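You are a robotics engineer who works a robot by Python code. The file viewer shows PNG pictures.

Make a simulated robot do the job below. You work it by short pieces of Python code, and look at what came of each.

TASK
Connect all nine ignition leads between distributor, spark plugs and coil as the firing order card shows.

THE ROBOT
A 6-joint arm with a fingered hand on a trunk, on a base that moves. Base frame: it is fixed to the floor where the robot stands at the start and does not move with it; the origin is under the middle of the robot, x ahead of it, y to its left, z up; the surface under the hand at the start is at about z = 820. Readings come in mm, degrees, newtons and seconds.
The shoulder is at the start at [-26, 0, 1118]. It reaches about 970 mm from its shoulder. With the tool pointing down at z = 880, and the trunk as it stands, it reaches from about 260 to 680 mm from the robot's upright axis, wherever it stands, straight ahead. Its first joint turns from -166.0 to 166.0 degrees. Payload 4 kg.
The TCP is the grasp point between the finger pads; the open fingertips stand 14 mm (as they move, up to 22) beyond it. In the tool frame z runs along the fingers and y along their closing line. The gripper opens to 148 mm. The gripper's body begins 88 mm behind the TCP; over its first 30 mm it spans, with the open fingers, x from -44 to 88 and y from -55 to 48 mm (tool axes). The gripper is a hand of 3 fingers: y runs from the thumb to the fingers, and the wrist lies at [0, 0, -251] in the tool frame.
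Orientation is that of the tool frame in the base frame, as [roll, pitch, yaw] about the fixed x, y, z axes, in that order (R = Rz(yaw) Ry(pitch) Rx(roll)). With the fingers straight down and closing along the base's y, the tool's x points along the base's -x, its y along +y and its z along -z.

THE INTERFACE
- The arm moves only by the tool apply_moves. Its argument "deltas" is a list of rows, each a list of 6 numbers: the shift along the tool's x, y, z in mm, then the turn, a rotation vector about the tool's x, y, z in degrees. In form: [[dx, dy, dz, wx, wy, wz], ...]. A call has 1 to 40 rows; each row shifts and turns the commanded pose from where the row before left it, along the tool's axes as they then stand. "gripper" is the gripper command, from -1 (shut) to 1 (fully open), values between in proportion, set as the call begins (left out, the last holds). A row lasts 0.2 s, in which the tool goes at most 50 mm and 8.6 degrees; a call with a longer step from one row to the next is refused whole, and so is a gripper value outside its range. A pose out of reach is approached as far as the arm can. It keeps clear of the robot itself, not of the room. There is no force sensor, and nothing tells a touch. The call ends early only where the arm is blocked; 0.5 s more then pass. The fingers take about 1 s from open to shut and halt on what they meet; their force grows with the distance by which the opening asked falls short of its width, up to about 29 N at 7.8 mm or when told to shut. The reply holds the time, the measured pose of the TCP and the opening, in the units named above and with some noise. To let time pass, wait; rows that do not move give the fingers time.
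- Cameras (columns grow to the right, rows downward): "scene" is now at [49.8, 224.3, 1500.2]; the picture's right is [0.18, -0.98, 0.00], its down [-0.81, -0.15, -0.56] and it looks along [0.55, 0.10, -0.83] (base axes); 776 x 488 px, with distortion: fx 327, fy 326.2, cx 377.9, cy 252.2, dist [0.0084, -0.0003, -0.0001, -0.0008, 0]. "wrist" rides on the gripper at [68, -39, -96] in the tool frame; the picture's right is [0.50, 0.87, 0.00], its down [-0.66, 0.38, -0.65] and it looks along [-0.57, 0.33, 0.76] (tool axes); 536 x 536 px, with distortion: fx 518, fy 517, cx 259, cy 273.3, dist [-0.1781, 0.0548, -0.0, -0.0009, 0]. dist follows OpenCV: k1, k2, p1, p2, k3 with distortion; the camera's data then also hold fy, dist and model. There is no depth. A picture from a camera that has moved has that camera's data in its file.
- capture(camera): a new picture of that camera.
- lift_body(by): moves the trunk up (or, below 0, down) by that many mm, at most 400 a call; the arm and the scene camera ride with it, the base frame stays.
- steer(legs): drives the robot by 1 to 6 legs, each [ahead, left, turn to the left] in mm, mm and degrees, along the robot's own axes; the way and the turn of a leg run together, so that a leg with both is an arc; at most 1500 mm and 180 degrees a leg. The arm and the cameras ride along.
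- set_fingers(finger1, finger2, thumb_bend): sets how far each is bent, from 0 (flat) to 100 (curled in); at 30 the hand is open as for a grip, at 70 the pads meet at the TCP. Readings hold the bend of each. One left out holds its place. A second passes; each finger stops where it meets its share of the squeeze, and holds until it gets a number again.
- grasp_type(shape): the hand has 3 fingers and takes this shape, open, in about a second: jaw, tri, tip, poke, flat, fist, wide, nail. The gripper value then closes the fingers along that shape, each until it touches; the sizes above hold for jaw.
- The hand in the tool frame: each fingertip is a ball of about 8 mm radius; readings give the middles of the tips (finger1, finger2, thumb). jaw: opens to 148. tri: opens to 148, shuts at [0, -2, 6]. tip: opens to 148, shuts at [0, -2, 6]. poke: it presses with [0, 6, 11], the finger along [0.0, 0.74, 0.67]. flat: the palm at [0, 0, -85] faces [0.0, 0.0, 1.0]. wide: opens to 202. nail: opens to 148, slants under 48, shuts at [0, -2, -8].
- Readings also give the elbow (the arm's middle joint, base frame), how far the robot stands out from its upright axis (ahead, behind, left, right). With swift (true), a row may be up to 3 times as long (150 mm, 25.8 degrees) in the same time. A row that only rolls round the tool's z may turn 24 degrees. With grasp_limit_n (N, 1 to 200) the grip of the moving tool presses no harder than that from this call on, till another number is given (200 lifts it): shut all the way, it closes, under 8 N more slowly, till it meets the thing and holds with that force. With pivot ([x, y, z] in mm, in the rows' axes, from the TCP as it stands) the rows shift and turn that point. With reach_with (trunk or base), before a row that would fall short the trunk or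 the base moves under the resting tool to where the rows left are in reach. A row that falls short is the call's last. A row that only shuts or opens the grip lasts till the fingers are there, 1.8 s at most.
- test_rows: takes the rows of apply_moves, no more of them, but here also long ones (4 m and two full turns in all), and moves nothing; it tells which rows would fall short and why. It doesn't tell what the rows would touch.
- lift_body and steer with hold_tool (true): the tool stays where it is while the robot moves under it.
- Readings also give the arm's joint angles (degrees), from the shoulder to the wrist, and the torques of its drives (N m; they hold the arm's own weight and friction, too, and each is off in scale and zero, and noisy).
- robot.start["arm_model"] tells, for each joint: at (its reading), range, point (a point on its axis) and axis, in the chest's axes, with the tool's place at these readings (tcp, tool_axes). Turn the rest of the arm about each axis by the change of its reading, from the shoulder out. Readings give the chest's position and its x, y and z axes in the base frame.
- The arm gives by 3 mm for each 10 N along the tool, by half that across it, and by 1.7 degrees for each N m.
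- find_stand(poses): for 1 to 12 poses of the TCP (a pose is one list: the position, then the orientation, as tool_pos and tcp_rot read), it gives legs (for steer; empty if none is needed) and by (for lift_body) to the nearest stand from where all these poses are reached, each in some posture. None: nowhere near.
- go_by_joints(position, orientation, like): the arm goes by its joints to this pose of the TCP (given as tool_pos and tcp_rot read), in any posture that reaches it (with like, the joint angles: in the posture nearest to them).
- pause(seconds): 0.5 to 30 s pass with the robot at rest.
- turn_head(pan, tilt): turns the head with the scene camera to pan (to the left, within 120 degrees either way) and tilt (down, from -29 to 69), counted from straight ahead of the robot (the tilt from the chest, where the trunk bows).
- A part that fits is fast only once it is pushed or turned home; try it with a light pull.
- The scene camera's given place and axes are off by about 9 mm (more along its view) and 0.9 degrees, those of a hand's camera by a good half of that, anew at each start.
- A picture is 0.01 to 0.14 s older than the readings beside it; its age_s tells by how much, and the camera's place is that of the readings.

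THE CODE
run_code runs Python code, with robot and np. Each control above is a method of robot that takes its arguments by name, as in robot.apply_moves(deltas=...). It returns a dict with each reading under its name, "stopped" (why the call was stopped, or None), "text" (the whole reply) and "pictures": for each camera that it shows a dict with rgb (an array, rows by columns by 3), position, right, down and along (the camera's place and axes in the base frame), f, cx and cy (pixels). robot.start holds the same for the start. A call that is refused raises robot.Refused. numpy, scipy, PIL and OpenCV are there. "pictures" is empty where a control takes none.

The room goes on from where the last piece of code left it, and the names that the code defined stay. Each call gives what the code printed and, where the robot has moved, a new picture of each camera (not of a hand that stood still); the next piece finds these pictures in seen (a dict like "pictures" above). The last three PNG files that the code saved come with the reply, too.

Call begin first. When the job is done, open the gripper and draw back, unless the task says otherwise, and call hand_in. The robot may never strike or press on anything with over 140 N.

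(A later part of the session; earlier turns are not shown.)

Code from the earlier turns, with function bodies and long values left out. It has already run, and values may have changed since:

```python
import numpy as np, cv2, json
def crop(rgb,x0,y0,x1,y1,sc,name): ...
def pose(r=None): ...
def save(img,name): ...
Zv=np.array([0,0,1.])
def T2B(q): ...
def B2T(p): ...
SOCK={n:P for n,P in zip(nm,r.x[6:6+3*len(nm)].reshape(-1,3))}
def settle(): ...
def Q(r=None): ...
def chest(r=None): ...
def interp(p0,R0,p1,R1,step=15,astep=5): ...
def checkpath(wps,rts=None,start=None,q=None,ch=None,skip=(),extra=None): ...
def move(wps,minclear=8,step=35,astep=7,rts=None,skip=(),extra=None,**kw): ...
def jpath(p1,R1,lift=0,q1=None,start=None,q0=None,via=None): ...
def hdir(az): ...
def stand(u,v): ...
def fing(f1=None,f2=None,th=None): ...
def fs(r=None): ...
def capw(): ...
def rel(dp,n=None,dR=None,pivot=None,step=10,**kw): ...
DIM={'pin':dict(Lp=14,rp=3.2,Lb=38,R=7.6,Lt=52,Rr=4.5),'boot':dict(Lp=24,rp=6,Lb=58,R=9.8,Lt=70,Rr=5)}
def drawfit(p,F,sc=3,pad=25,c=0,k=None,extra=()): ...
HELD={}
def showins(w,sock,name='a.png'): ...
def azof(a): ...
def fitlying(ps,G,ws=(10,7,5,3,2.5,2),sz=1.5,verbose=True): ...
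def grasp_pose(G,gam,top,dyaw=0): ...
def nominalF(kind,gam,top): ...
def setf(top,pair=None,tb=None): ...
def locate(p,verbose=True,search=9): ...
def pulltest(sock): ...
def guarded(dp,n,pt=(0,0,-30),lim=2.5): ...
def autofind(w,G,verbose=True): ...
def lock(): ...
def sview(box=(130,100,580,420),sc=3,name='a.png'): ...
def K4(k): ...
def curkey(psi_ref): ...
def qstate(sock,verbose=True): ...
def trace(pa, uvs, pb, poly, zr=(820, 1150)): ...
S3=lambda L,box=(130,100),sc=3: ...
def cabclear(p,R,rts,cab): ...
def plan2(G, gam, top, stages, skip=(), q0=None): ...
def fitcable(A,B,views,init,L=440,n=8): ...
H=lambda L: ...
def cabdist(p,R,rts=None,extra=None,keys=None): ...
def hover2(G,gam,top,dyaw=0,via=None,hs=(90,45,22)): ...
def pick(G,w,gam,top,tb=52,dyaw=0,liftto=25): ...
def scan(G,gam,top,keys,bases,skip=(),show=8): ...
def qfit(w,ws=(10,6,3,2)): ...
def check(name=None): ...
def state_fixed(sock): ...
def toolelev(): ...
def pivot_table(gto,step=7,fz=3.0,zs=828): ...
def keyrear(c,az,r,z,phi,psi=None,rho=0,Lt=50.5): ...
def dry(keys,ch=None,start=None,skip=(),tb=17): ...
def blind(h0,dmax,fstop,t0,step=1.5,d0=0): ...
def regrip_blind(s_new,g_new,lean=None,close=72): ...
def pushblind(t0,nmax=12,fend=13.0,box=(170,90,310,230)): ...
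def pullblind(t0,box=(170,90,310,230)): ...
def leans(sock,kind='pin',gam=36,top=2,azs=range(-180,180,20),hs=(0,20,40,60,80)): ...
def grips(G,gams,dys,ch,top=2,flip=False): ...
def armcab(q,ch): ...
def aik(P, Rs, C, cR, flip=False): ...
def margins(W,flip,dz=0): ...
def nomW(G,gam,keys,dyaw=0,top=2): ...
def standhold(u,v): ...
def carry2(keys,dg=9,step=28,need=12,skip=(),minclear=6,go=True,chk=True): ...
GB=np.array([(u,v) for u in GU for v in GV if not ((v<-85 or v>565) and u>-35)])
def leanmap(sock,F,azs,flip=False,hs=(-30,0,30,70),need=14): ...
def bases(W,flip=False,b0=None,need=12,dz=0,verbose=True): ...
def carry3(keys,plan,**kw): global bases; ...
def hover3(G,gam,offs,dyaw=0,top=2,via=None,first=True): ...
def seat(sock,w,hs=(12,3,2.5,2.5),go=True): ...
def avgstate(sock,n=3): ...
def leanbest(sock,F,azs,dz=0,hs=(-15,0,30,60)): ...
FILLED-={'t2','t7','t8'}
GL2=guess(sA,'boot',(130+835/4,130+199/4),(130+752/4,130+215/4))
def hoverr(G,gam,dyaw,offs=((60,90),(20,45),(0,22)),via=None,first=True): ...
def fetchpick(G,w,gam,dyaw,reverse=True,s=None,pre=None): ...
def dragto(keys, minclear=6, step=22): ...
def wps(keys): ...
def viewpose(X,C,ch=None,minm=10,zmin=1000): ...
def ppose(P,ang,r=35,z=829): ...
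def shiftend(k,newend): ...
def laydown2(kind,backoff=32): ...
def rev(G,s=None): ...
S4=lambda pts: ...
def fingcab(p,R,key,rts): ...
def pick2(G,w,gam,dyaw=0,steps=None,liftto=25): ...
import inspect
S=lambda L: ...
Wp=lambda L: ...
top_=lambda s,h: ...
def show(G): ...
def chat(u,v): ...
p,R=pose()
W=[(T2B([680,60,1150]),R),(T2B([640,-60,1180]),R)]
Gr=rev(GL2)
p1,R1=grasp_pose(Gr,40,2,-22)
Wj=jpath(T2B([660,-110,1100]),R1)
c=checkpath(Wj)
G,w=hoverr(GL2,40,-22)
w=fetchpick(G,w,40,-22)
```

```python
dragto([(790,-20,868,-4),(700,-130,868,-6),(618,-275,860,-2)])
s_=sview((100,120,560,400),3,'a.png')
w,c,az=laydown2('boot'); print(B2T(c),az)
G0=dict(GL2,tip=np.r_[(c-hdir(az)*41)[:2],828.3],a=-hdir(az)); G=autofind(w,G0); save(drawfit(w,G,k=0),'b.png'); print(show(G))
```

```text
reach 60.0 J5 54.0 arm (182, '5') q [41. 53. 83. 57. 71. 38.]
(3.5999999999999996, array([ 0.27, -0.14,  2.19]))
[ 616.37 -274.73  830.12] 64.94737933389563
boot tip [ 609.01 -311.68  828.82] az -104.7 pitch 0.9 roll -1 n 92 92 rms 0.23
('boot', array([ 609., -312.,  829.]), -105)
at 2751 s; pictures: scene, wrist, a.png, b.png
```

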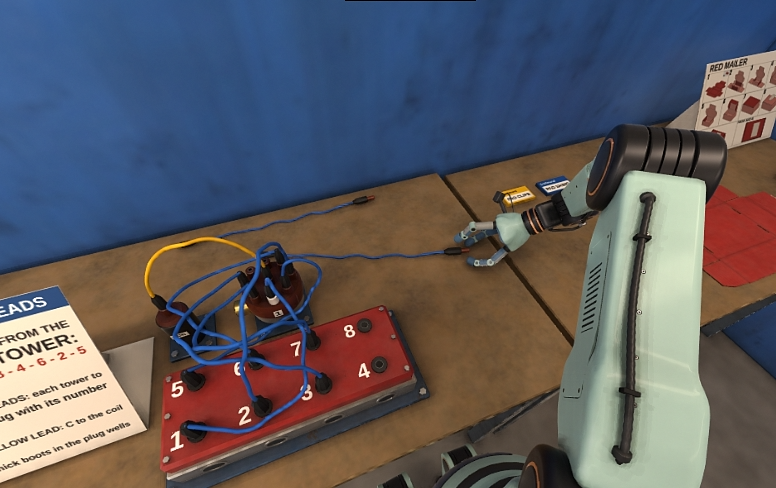

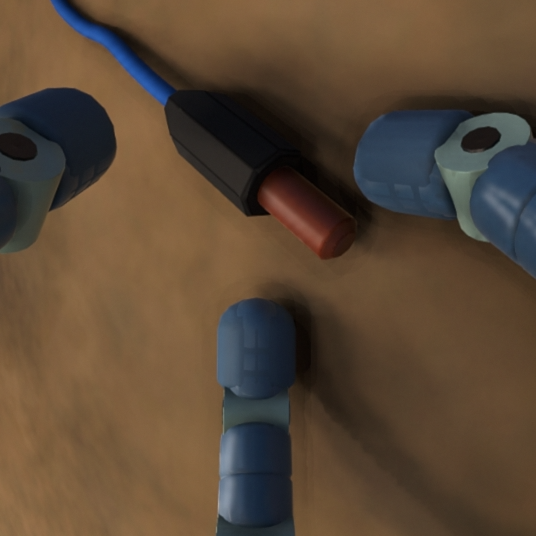

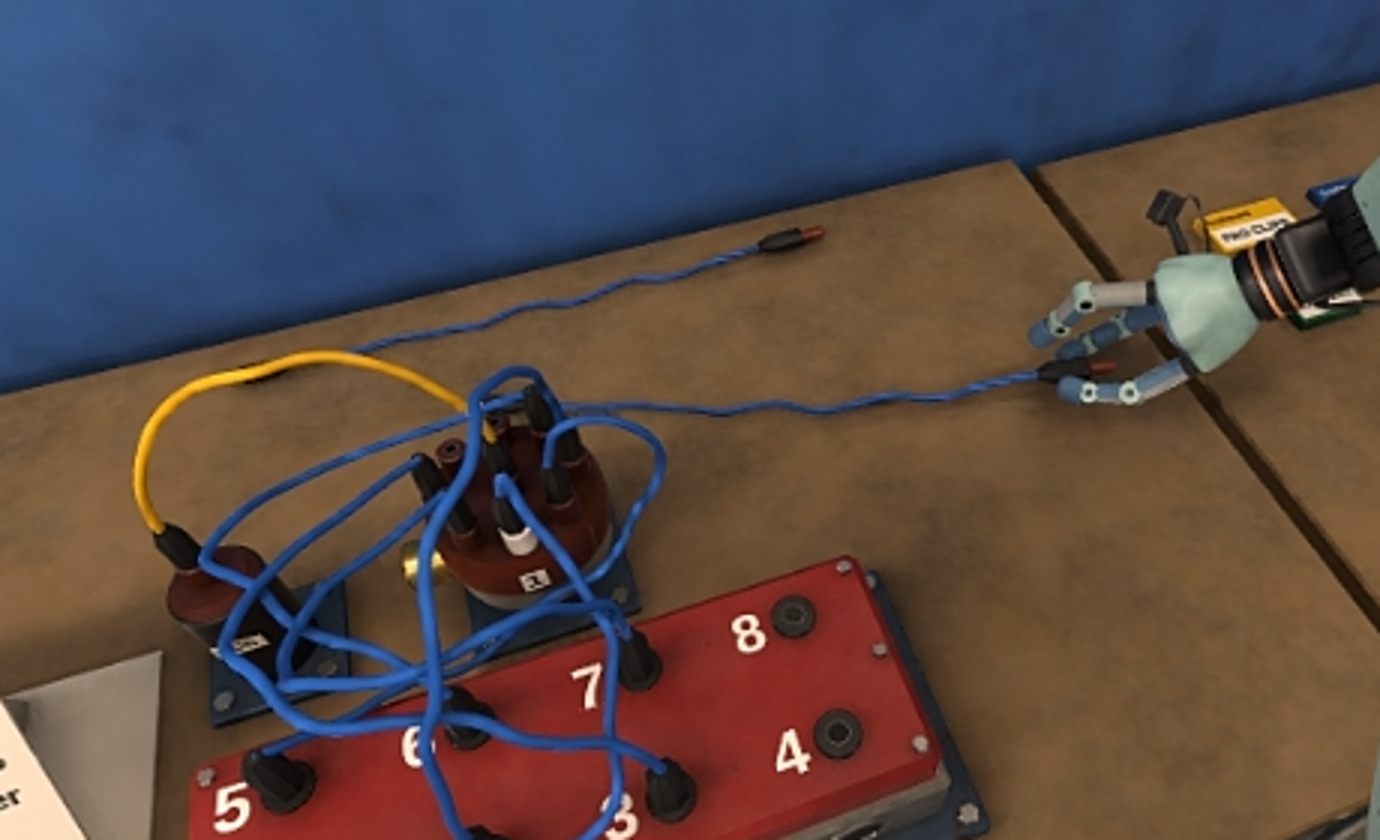

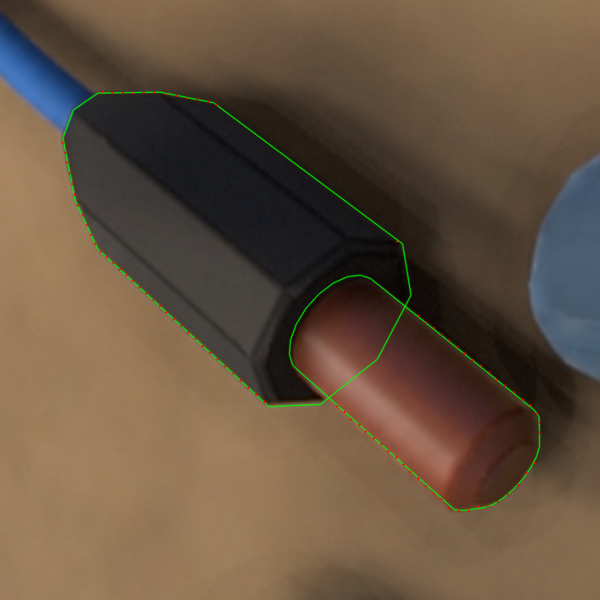

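```python
rel(Zv*110,step=25); settle()
grips(G,(38,),(0,-8),chest())
Fb=nominalF('boot',42,2)
leanbest('w4',Fb,(200,215,230,245,260,275))
leanmap('w4',Fb,(230,250))
```

```text
0 38 [  1.  54.  85. -57.  66. -36.] (128.4, 'engine', 43) {} arm (109, '5')
-8 38 [  2.  57.  77. -51.  71. -37.] (142.9, 'engine', 44) {} arm (120, '5')
200 (19.3, 'engine', 16) {} [(51, [-120.0, 480.0], [56.0, 48.0, 73.0, 59.0, 59.0, -109.0]), (46, [0.0, 360.0], [60.0, 28.0, 114.0, -110.0, -52.0, 46.0])]
215 (19.3, 'engine', 16) {} [(51, [-200.0, 320.0], [41.0, 43.0, 79.0, 59.0, 57.0, -112.0]), (45, [-80.0, 240.0], [44.0, 27.0, 113.0, -110.0, -51.0, 47.0])]
230 (19.3, 'engine', 16) {} [(52, [-200.0, 200.0], [33.0, 39.0, 86.0, 58.0, 58.0, -119.0]), (44, [-120.0, 120.0], [30.0, 26.0, 112.0, -113.0, -50.0, 48.0])]
245 (19.3, 'engine', 16) {} [(50, [-200.0, 40.0], [19.0, 36.0, 92.0, 57.0, 56.0, -122.0]), (42, [-120.0, 0.0], [17.0, 26.0, 112.0, -116.0, -50.0, 48.0])]
260 (19.3, 'engine', 16) {} [(51, [-200.0, -80.0], [7.0, 38.0, 87.0, 53.0, 59.0, -120.0]), (40, [-80.0, -160.0], [-2.0, 24.0, 115.0, -114.0, -46.0, 49.0])]
275 (19.3, 'engine', 16) {} [(52, [-160.0, -240.0], [-9.0, 39.0, 84.0, 50.0, 58.0, -117.0]), (38, [-40.0, -280.0], [-16.0, 27.0, 110.0, -119.0, -46.0, 53.0])]
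lean 230
   u 120.0 [240, 280, 320, 360, 400, 440, 480, 520]
   u 40.0 [120, 160, 200, 240, 280, 320, 360, 400, 440, 480, 520]
   u -40.0 [-160, -40, 0, 40, 80, 120, 160, 200, 240, 280, 320, 360, 400, 440, 480]
   u -120.0 [-200, -160, -120, -80, -40, 0, 40, 80, 120, 160, 200, 240, 280, 320, 360, 400, 440]
   u -200.0 [-240, -200, -160, -120, -80, -40, 0, 40, 80, 120, 160, 200, 240, 280, 320, 360]
lean 250
   u 120.0 [320, 360, 400, 440]
   u 40.0 [0, 40, 80, 120, 160, 200, 240, 280, 320, 360, 400]
   u -40.0 [-360, -320, -280, -240, -200, -160, -120, -80, -40, 0, 40, 80, 120, 160, 200, 240, 280, 320, 360, 400]
   u -120.0 [-480, -440, -400, -360, -320, -280, -240, -200, -160, -120, -80, -40, 0, 40, 80, 120, 160, 200, 240, 280, 320, 360]
   u -200.0 [-520, -480, -440, -400, -360, -320, -280, -240, -200, -160, -120, -80, -40, 0, 40, 80, 120, 160, 200, 240, 280]
at 2753 s; pictures: scene, wrist
```

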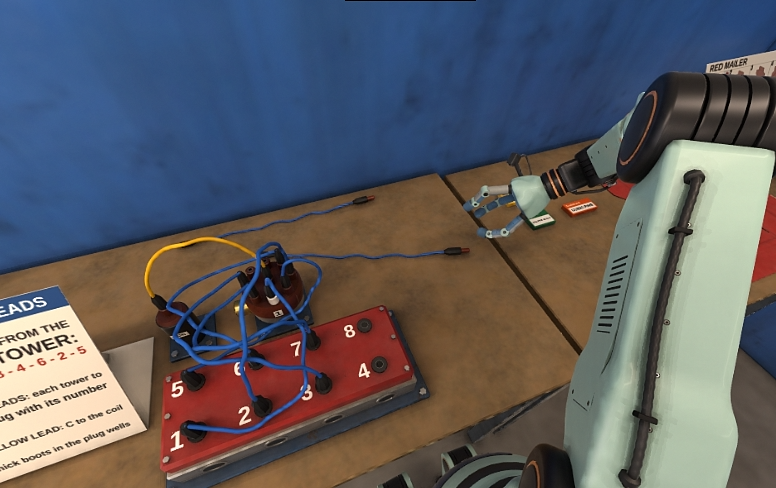

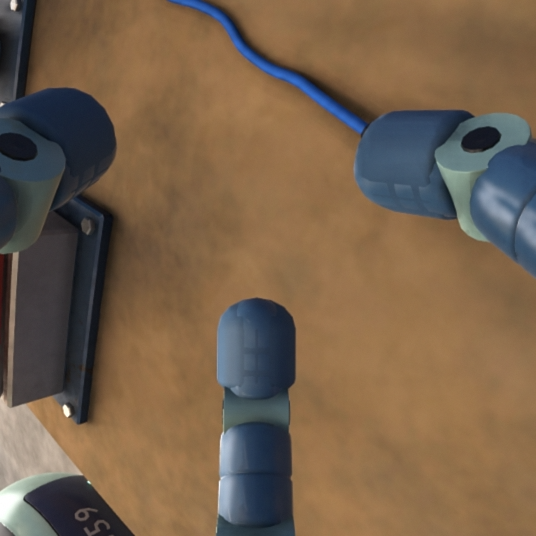

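```python
p1,R1=grasp_pose(G,38,2,0); Wj=jpath(p1+Zv*90,R1,lift=60); print(checkpath(Wj),[min(cabdist(a,b).values())[0] for a,b in Wj])
rel(Zv*30); G,w=hover2(G,38,2,0,via=[T2B([610,-290,1010])]); print(show(G),Q())
```

```text
{'ok': True, 'qm': 9.4, 'clear': (85.5, 'table', 0), 'q': array([  1.36,  43.36,  87.81, -54.66,  69.58, -42.74]), 'dq': np.float64(3.4)} [332, 327, 330, 309, 275, 252, 223, 144]
boot tip [ 607.94 -314.08  827.55] az -105.0 pitch -0.5 roll -3 n 84 81 rms 0.24
boot tip [ 608.36 -312.19  826.44] az -105.0 pitch -0.4 roll -1 n 128 125 rms 0.24
boot tip [ 609.24 -314.38  826.7 ] az -105.4 pitch 0.1 roll -0 n 102 100 rms 0.26
('boot', array([ 609., -314.,  827.]), -105) [  1.2  50.8  86.2 -56.7  66.3 -37.1]
at 2767 s; pictures: scene, wrist, a.png
```

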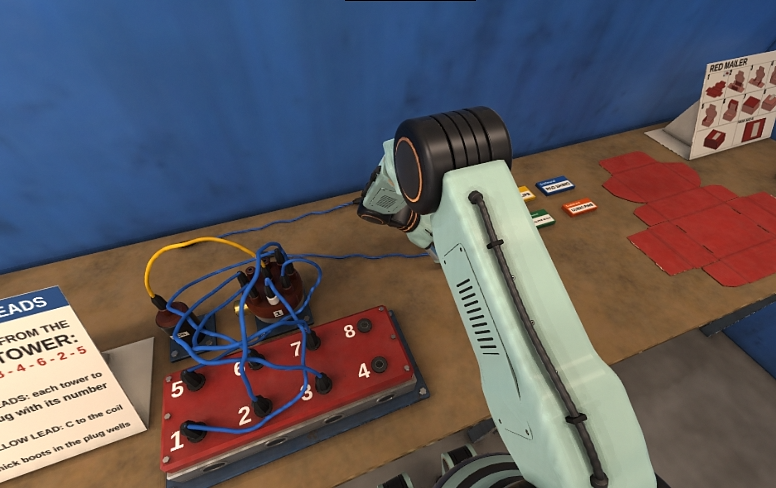

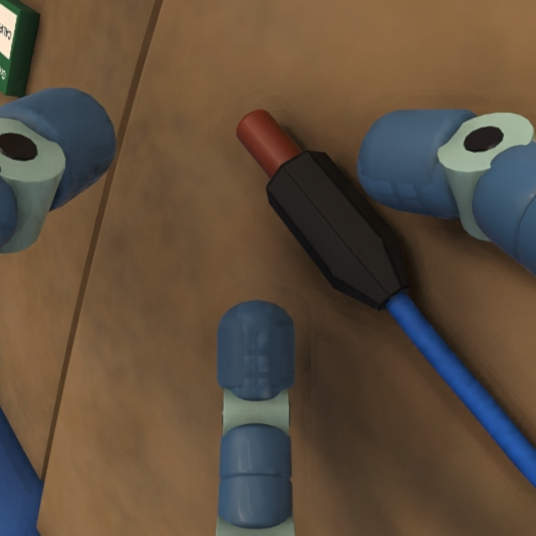

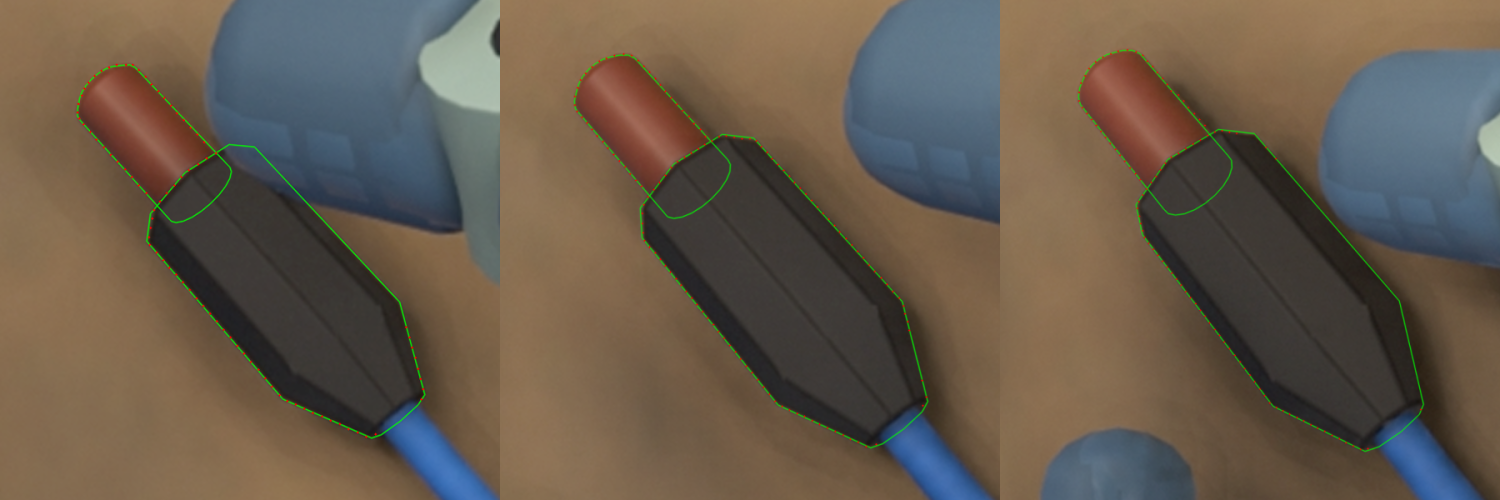

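```python
w=pick2(G,w,38,0); F=HELD.get('F'); print(F and (F['g'],F['s'],F['inl'],F['n']))
```

```text
(130.3, 'engine', 43)
touch after 6.0 [-0.03 -0.01  3.49] [22.34 22.72 41.9 ]
bend [65.0, 65.0, 52.0] r [16.68 18.16 41.9 ] z [6.3 6.2 6.2] side [-0.51  0.55  0.3 ] gap 37.1
bend [64.0, 65.0, 52.0] r [16.69 15.44 41.9 ] z [9.8 8.1 6.2] side [-1.09  2.45  0.3 ] gap 35.5
bend [65.0, 64.0, 52.0] r [15.17 17.03 41.9 ] z [7.8 7.6 6.2] side [-2.52  2.9   0.3 ] gap 35.1
bend [64.0, 64.0, 52.0] r [15.9  15.37 41.9 ] z [8.9 9.  6.2] side [-2.25  2.98  0.3 ] gap 34.5
in hand: tip [ -0.07 -24.18  48.49] gam 39.2 yaw 0.7 s 49.4 off [-0.67  2.  ] n 119 116 rms 0.27
(39.245209593479096, 49.42770776160953, 116, 119)
at 2788 s; pictures: scene, wrist, a.png
```

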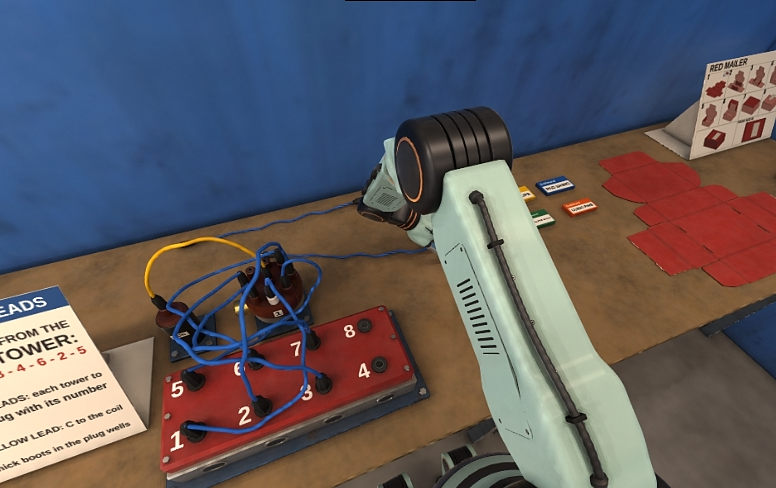

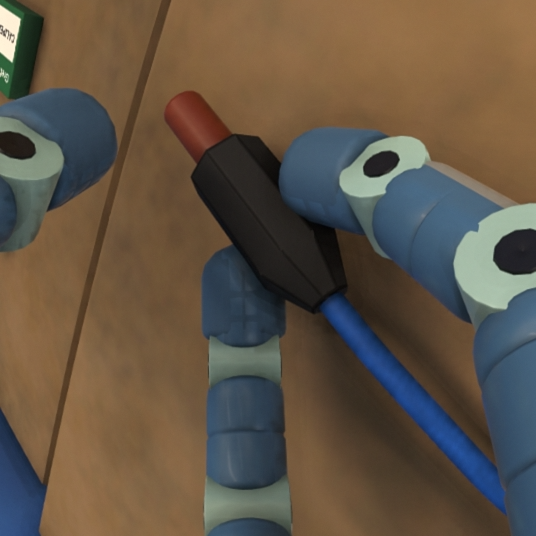

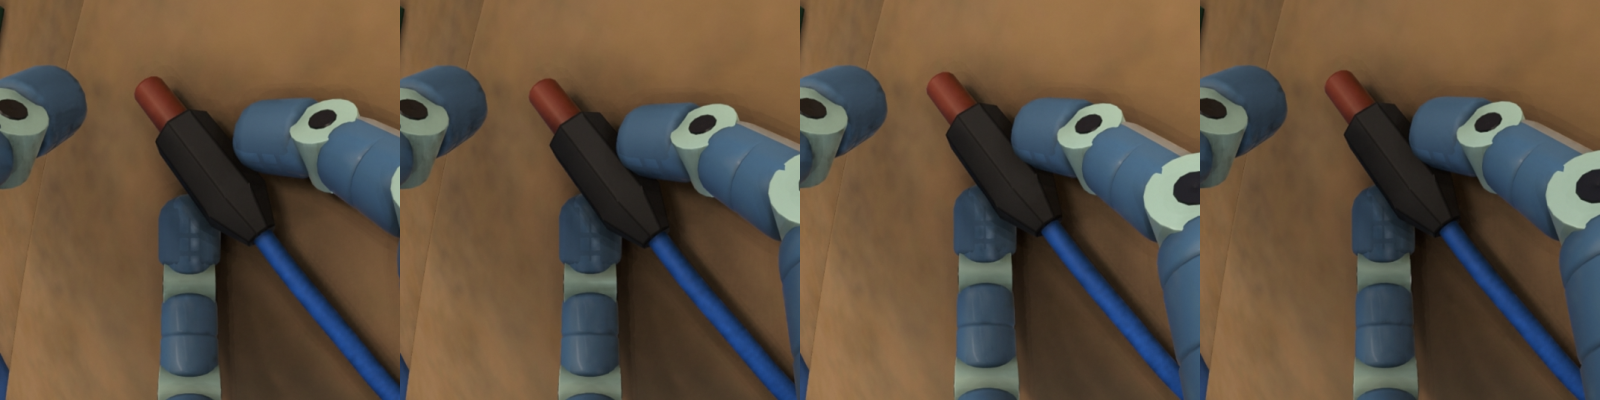

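```python
lock(); F=HELD['F']; print(F['g'],F['s']); print(curkey(-105))
u4,v4,z4=B2T(SOCK['w4'])
keys=[((590,-290,920),-110,8,5),((500,-200,990),-130,30,30),((420,-80,985),-155,60,60),((u4,v4,z4+22),-170,90,80)]
o=carry2(keys,go=False); print(o)
```

```text
thumb 67.6
anchored: tip moved [-0.02  0.1   0.09] gam 39.2 79 75 rms 0.35
39.183051386181155 49.43941493307216
(array([ 608.57, -317.18,  853.57]), -106.17142524646117, -1.1853200550942309, -0.6424828251461179)
wp 0-24 base [120. -80.] margin 28 tool from [ 623. -266.  864.] q [ -0.  52.  82. -54.  69. -39.] -> [ 12.  21.  98.  10.  83. -90.]
wp 23-40 base [ 40. -80.] margin 24 tool from [ 483. -121. 1032.] q [ 11.  32.  79.  11.  91. -87.] -> [  10.    9.  130.   52.   55. -140.]
[(0, 24, (120.0, -80.0)), (23, 40, (40.0, -80.0))]
at 2789 s; pictures: scene, wrist
```

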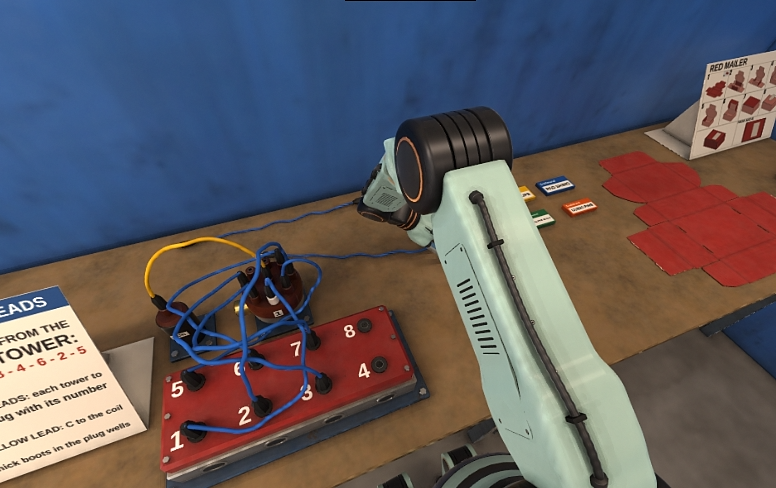

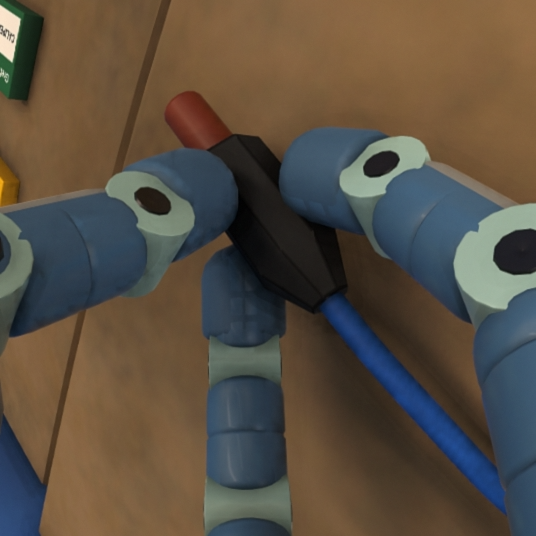

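```python
W,ends=wps(keys); m,q=margins(W,False); print(ends)
for b in [(120,-80),(40,-80),(0,-80),(-40,-80)]:
    j=int(np.argmin(np.linalg.norm(GB-b,axis=1))); print(b,m[j,::2].round(0),q[j,-1].round(0))
dry(keys[:2]); dry(keys[2:],ch=chat(-20,-80),start=keys[1])
mj=int(np.argmin(np.linalg.norm(GB-(0,-80),axis=1))); print([armcab(x,chat(0,-80)) for x in q[mj,18::3]])
```

```text
[4, 15, 29, 39]
(120, -80) [46. 45. 43. 39. 36. 33. 31. 29. 28. 29. 30. 32. 33. 35. 38. 41. 39. 29. 20. 10.] [  13.    1.  143.   53.   53. -147.]
(40, -80) [37. 35. 32. 28. 24. 21. 19. 17. 17. 19. 20. 23. 26. 29. 32. 36. 41. 47. 41. 31.] [  10.    9.  130.   52.   55. -140.]
(0, -80) [11. 15. 16. 11.  9. 10.  9.  8.  9. 11. 14. 17. 21. 24. 28. 33. 39. 44. 49. 40.] [   9.   14.  122.   51.   56. -137.]
(-40, -80) [-36. -33. -32. -37. -38. -37. -33. -25. -15.  -4.   4.   9.  14.  19.  23.  29.  35.  42.  48.  43.] [   8.   18.  115.   49.   58. -133.]
[ 590 -290  920] (-110, 8, 5) True 44.3 (31.7, 'table', 46) 2.1 [  3.  40.  86. -42.  71. -53.] {}
[ 500 -200  990] (-130, 30, 30) True 29.2 (102.0, 'table', 43) 3.6 [  9.  28.  87.  -9.  86. -77.] {}
Traceback (most recent call last):
  File "code330", line 4, in <module>
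    dry(keys[:2]); dry(keys[2:],ch=chat(-20,-80),start=keys[1])
                   ~~~^^^^^^^^^^^^^^^^^^^^^^^^^^^^^^^^^^^^^^^^^
  File "code172", line 8, in dry
    R=Rhold(k0[1],k0[2],F,k0[3]); p=T2B(k0[0])-R@F['tip']; q=Q() if start is None else solve(p,R,ch)[0]
                                                                                       ~~~~~~~~~~~~~^^^
IndexError: list index out of range
at 2789 s; pictures: none, as the robot has not moved
```

```python
dry(keys[:3]); dry(keys[3:],ch=chat(-20,-75),start=keys[2])
ok=carry3(keys,[(0,30,(128.,-62.)),(29,40,(-20.,-75.))]); print(ok)
if ok: w=qstate('w4'); save(showins(w,'w4',None),'a.png')
```

```text
[ 590 -290  920] (-110, 8, 5) True 44.3 (31.7, 'table', 46) 2.1 [  3.  40.  86. -42.  71. -53.] {}
[ 500 -200  990] (-130, 30, 30) True 29.2 (102.0, 'table', 43) 3.6 [  9.  28.  87.  -9.  86. -77.] {}
[420 -80 985] (-155, 60, 60) True 29.2 (84.7, 'engine', 43) 2.6 [  18.   13.  113.   22.   77. -106.] {}
[375.  31. 946.] (-170, 90, 80) True 28.6 (22.0, 'w4', 43) 4.8 [   9.   16.  118.   50.   57. -135.] {}
  gam 40.7 yaw 0.8 s 49.5 off 2.2 83 90 side [-2.3  3.   0.5] r [15.9 15.4 13.8]
  gam 42.0 yaw 1.1 s 49.5 off 2.1 84 92 side [-2.3  3.   0.5] r [15.9 15.4 13.8]
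   base [-17. -77.] tool moved [ 2.8 -0.9 -1.3] None
  gam 43.5 yaw 2.6 s 49.7 off 2.4 76 83 side [-2.3  3.   0.5] r [15.9 15.4 13.8]
  gam 43.1 yaw 3.8 s 50.0 off 2.2 88 95 side [-2.3  3.   0.5] r [15.9 16.8 13.8]
True
g 43.1 yaw 3.8 s 50.0 off 2.2 87 94 e [-3.12 -1.94 22.16] tilt [-3.08 -3.77] rings 1 cpu 1.0 0.1
at 2803 s; pictures: scene, wrist, b.png, a.png
```

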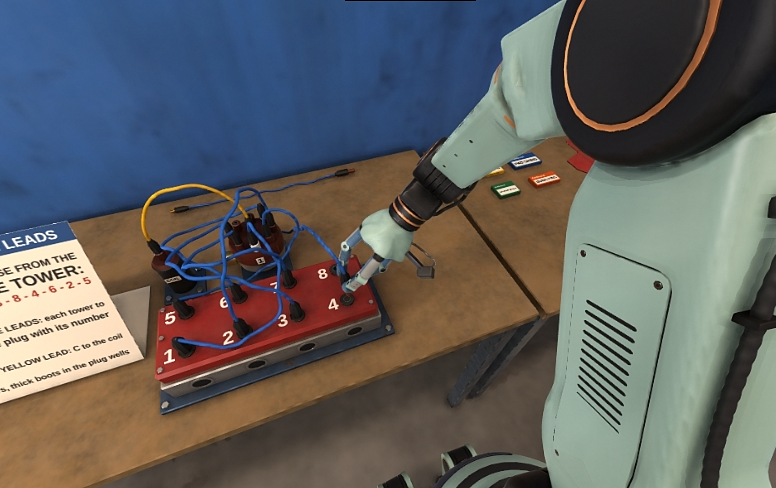

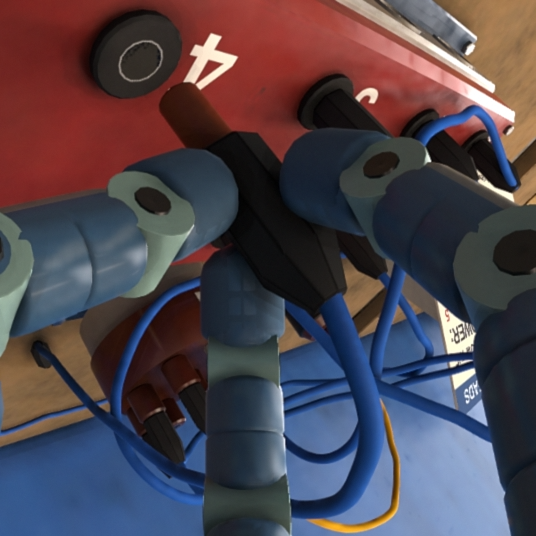

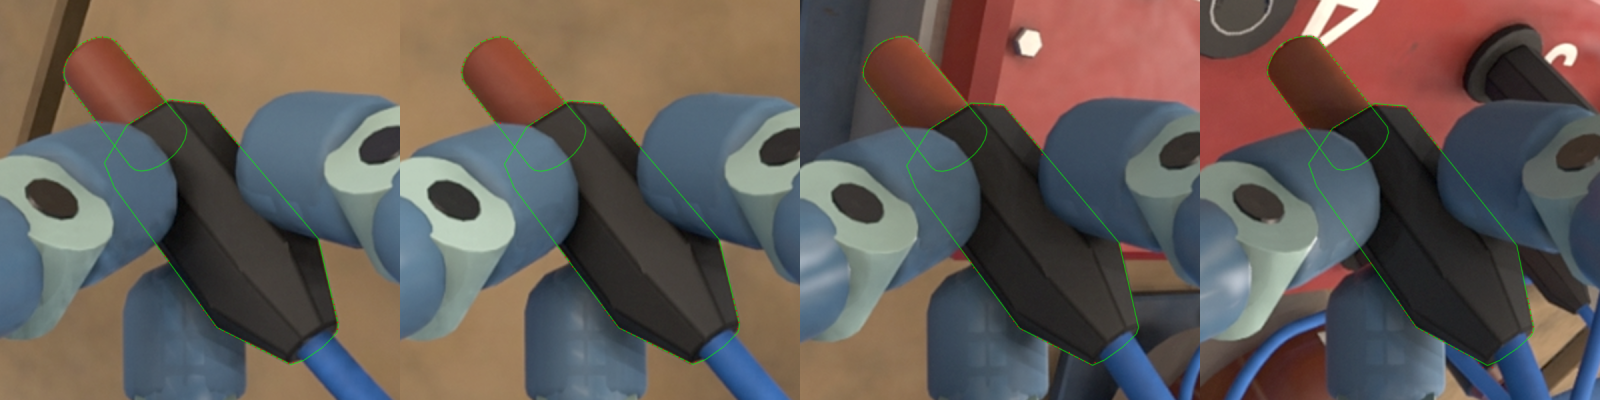

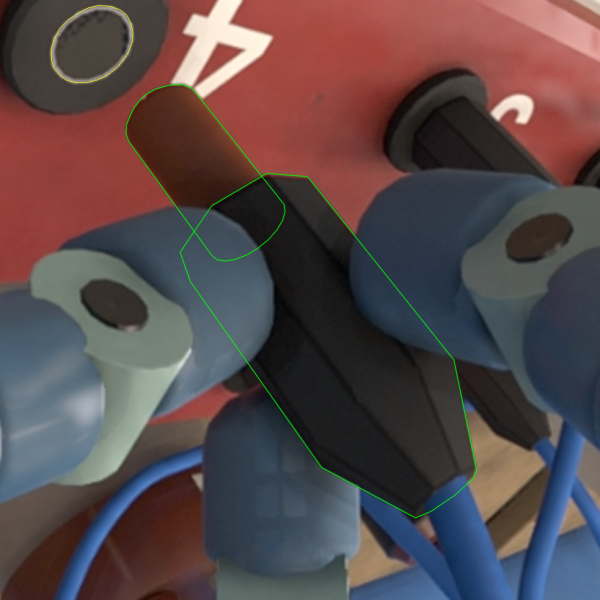

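```python
w=seat('w4',w)
```

```text
g 43.2 yaw 3.9 s 50.0 off 2.2 91 96 e [-0.32 -0.82 12.57] tilt [-0.05 -0.  ] rings 1 cpu 1.0 0.1
g 43.0 yaw 3.8 s 50.0 off 2.2 84 93 e [-0.22 -0.07  1.15] tilt [-0.09  0.11] rings 1 cpu 1.0 0.0
HOME
0.4:-0.2N(0.1) 2.7:-0.2N(0.1) 5.1:0.0N(0.5) 8.0:0.4N(0.8) 8.8:3.2N(0.9) 10.7:5.3N(0.7) 11.4:4.5N(0.8) 15.3:4.6N(0.8) 16.1:7.1N(0.9) 17.1:9.4N(0.9) 18.1:10.8N(1.0) 18.2:12.0N(0.4) 21.7:9.0N(0.1) 23.2:9.1N(0.7) 23.9:9.1N(0.5) 24.3:11.8N(0.6) 25.1:14.7N(1.2)
F [ 0.09 -1.17 14.69] e [  0.66   0.57 -25.15] g 43.7 s 46.9 30 33 rings 1
bend [64.0, 63.0, 67.0] r [16.73 18.46 13.8 ] z [ 9.  10.3  6.3] side [1.77 0.03 0.5 ] gap 12.6
at 2823 s; pictures: scene, wrist, a.png, b.png
```

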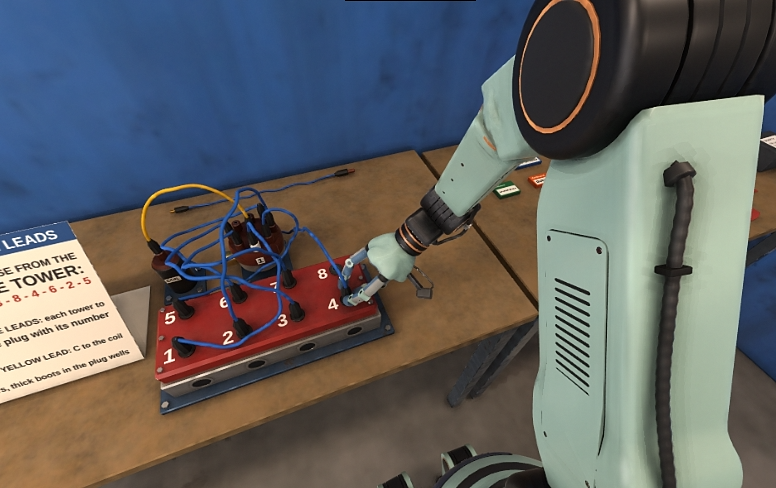

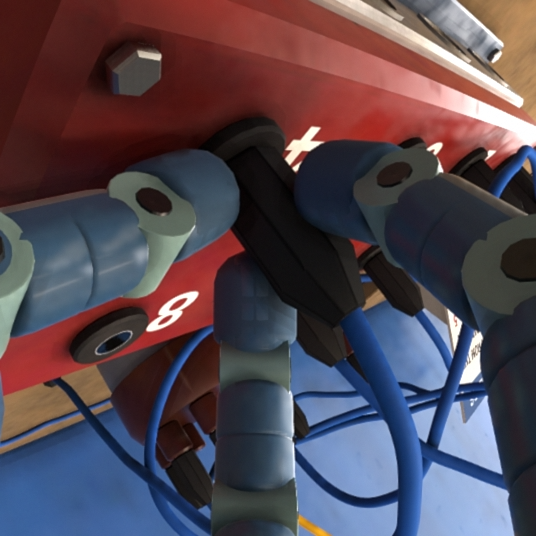

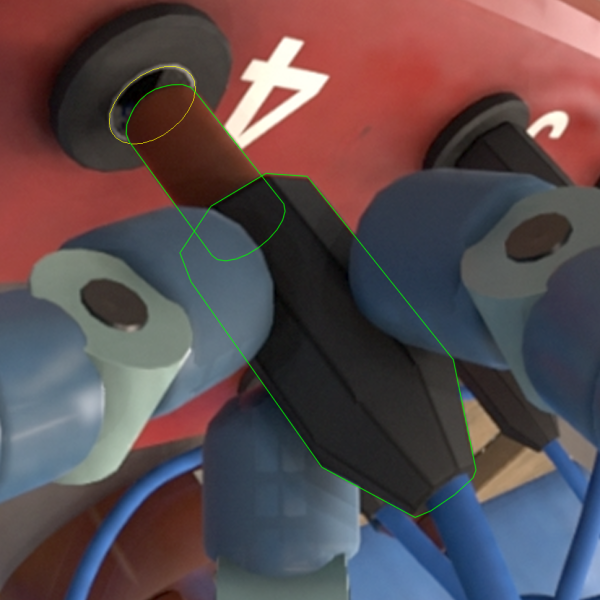

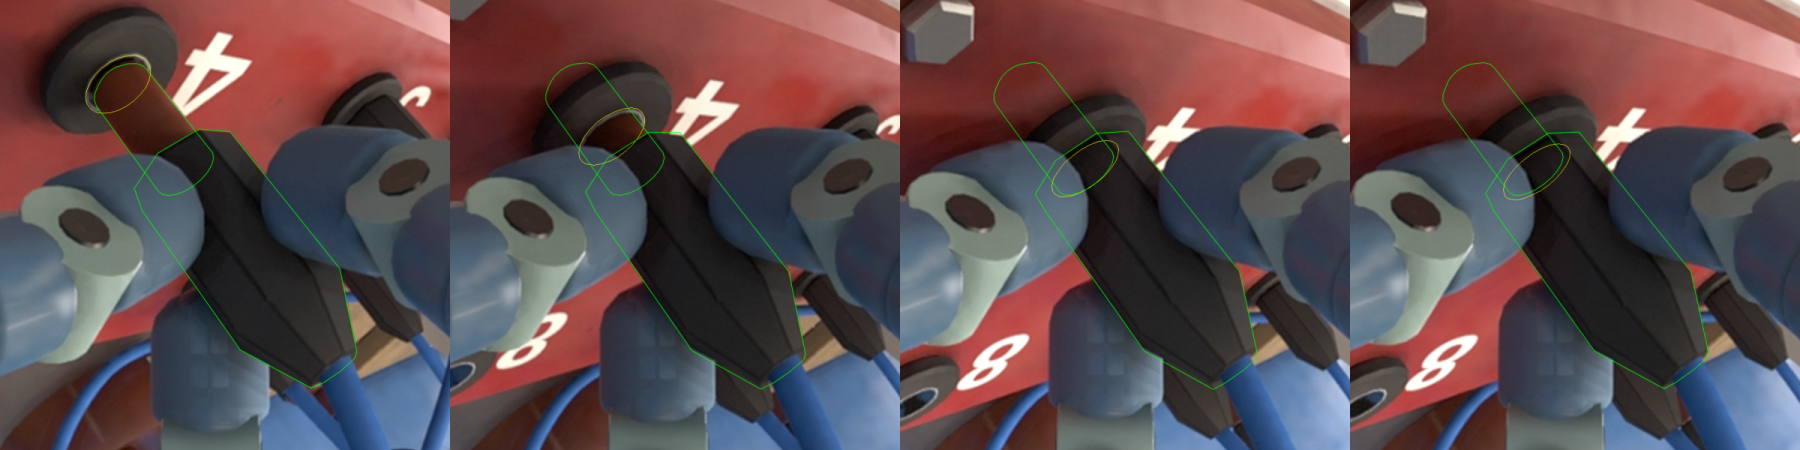

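```python
ok=pulltest('w4')
if ok:
    rel([0,0,1.2]); fing(60,60,65); settle(); FILLED.add('w4'); HELD.pop('F',None); fs()
    p,R=pose(); g=guarded(Zv*20,3,lim=3.5); print(g)
    if g: g=guarded(-R[:,2]*50+Zv*5,3,lim=4); print(g)
    if g: fing(56,56,56); g=guarded(-R[:,2]*50,2,lim=4); print(g)
s1=sview((130,130,450,400),4,'a.png')
```

```text
pull 24.5:7.8N 25.1:1.8N 24.9:-2.4N 24.9:-2.9N 25.0:-5.4N holds | now 25.1:4.1N
bend [60.0, 60.0, 65.0] r [26.04 27.36 16.5 ] z [6.5 5.8 6.8] side [-0.49  0.21  0.1 ] gap 23.2
True
True
True
at 2843 s; pictures: scene, wrist, a.png
```

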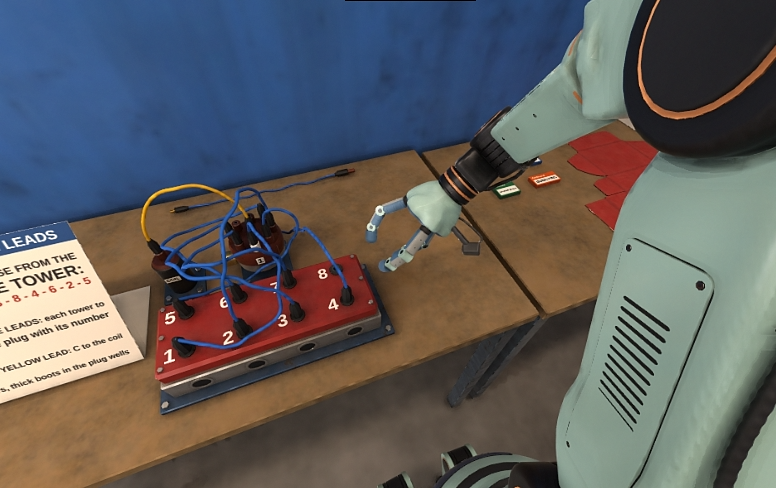

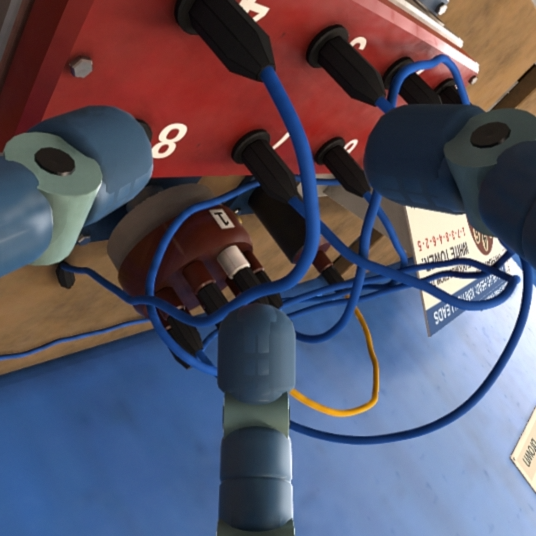

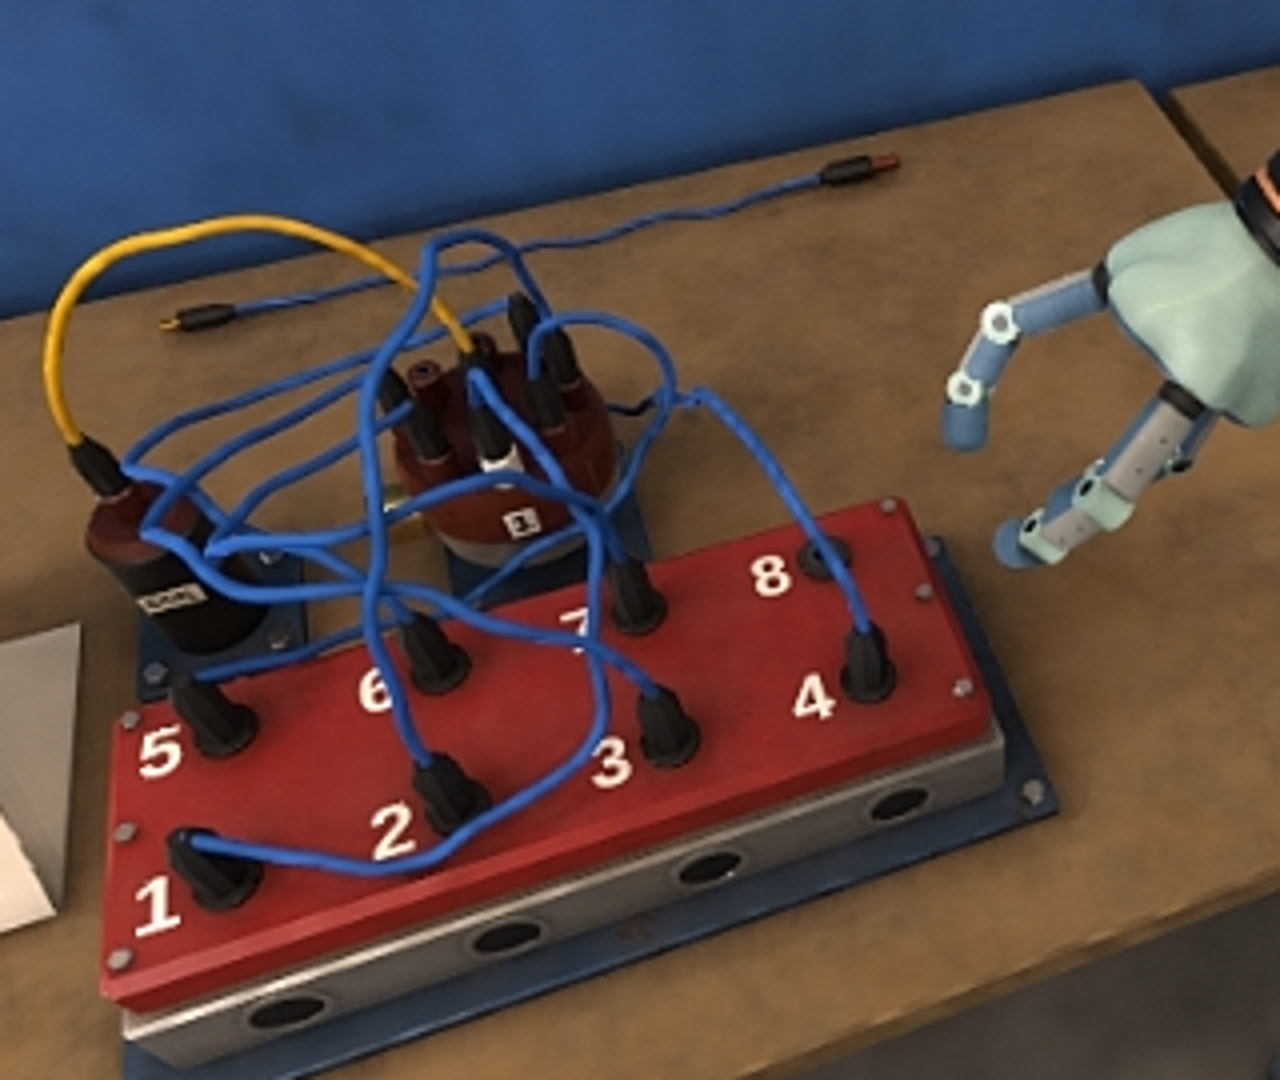

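```python
wc=locate(capw(),False)
p,R=pose(); move([(p+T2B([60,-60,90]),R)],step=30); stand(110,-70); setf(2,45,45)
Gp=dict(GL2,kind='pin',tip=T2B([745,120,826.5]),a=hdir(50),z=826.5); Gp['d']=DIM['pin']
p1,R1=grasp_pose(Gp,50,2,0); t=p1+Zv*150-hdir(50)*40+hdir(-40)*60
Wj=jpath(t,R1,via=[T2B([620,-140,1110])]); print(B2T(t),checkpath(Wj),[min(cabdist(a,b).values())[0] for a,b in Wj]); print(GL2.keys(),GL2['z'])
```

```text
base (array([109.31, -67.04]), -0.20000000000000107) None
[746.07  27.93 988.56] {'ok': True, 'qm': 30.5, 'clear': (101.2, 'dist', 8), 'q': array([ 2.92, 33.01, 89.18, 57.37, 37.96, 83.94]), 'dq': np.float64(4.8)} [211, 210, 212, 216, 206, 195, 172, 152, 135, 125, 122, 128, 133, 127, 115, 105]
dict_keys(['kind', 'tip', 'a', 'M', 'z', 'L']) 827.8
at 2847 s; pictures: scene, wrist
```

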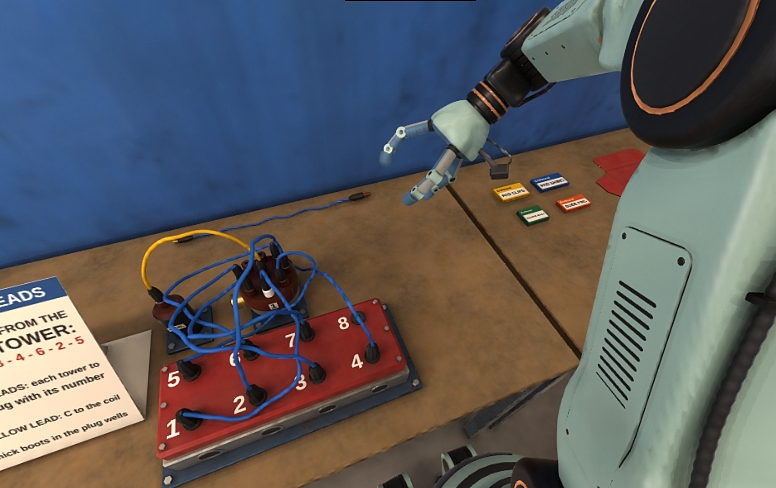

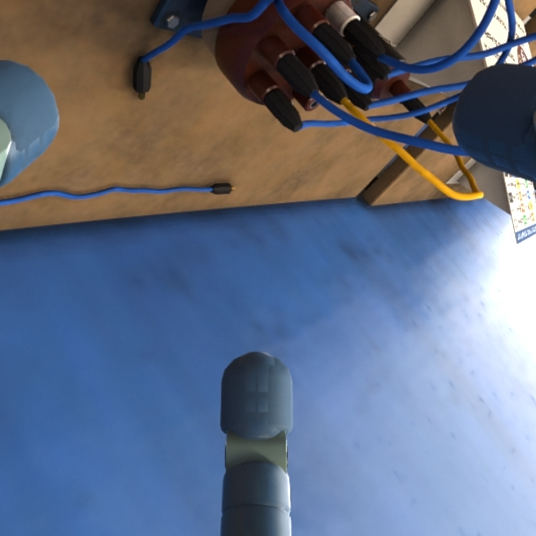

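```python
wd=capw()
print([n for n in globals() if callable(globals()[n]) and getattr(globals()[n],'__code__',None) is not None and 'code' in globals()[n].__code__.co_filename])
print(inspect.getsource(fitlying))
crop(wd['rgb'],90,0,290,130,6,'a.png')
```

```text
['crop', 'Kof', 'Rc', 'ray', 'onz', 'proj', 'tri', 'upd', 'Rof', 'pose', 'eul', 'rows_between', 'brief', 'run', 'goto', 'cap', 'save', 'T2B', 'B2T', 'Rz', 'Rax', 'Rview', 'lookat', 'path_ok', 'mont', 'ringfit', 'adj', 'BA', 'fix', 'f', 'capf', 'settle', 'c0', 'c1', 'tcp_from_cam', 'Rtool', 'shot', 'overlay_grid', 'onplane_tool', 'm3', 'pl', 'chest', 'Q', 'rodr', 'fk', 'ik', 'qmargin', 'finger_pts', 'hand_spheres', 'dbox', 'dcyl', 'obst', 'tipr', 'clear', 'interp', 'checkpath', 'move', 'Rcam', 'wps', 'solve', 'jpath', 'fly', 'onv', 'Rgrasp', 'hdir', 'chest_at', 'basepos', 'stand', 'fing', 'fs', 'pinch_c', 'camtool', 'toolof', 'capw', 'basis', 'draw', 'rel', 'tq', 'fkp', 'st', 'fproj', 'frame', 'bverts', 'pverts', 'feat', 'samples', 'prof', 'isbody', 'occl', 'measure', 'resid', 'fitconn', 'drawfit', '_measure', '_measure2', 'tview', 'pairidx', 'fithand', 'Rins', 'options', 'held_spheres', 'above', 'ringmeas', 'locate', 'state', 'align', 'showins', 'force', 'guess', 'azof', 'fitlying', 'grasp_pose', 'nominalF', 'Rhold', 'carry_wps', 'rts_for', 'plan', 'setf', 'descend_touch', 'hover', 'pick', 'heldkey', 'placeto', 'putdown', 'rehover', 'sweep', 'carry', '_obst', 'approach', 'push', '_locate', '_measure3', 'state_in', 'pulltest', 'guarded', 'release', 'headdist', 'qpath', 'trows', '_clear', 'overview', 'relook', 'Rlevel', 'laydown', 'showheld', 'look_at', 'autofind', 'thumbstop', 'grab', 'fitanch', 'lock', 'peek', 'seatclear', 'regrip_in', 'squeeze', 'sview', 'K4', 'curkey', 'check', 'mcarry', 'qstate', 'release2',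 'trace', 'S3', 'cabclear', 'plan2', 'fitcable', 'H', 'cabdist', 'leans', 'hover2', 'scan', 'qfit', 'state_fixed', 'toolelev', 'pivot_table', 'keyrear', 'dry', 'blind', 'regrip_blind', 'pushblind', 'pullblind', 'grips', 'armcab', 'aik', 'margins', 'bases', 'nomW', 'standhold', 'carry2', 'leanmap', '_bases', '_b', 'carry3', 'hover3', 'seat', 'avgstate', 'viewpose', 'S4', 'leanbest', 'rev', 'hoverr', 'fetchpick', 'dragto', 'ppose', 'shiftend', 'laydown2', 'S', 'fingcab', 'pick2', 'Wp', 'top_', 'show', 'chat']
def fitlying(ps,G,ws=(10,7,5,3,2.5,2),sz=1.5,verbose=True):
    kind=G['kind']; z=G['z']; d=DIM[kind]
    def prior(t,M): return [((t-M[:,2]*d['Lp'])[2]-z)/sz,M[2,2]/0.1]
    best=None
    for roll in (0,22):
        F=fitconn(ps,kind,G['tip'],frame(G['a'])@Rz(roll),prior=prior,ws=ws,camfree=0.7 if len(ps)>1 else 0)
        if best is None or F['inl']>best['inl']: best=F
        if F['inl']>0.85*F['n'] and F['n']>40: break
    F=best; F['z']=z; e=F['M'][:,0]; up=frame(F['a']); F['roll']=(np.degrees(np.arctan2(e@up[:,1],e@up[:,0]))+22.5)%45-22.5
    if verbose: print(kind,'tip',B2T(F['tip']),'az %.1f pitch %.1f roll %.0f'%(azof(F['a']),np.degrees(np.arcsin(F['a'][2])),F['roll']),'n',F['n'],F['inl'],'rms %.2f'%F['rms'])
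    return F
at 2847 s; pictures: a.png
```

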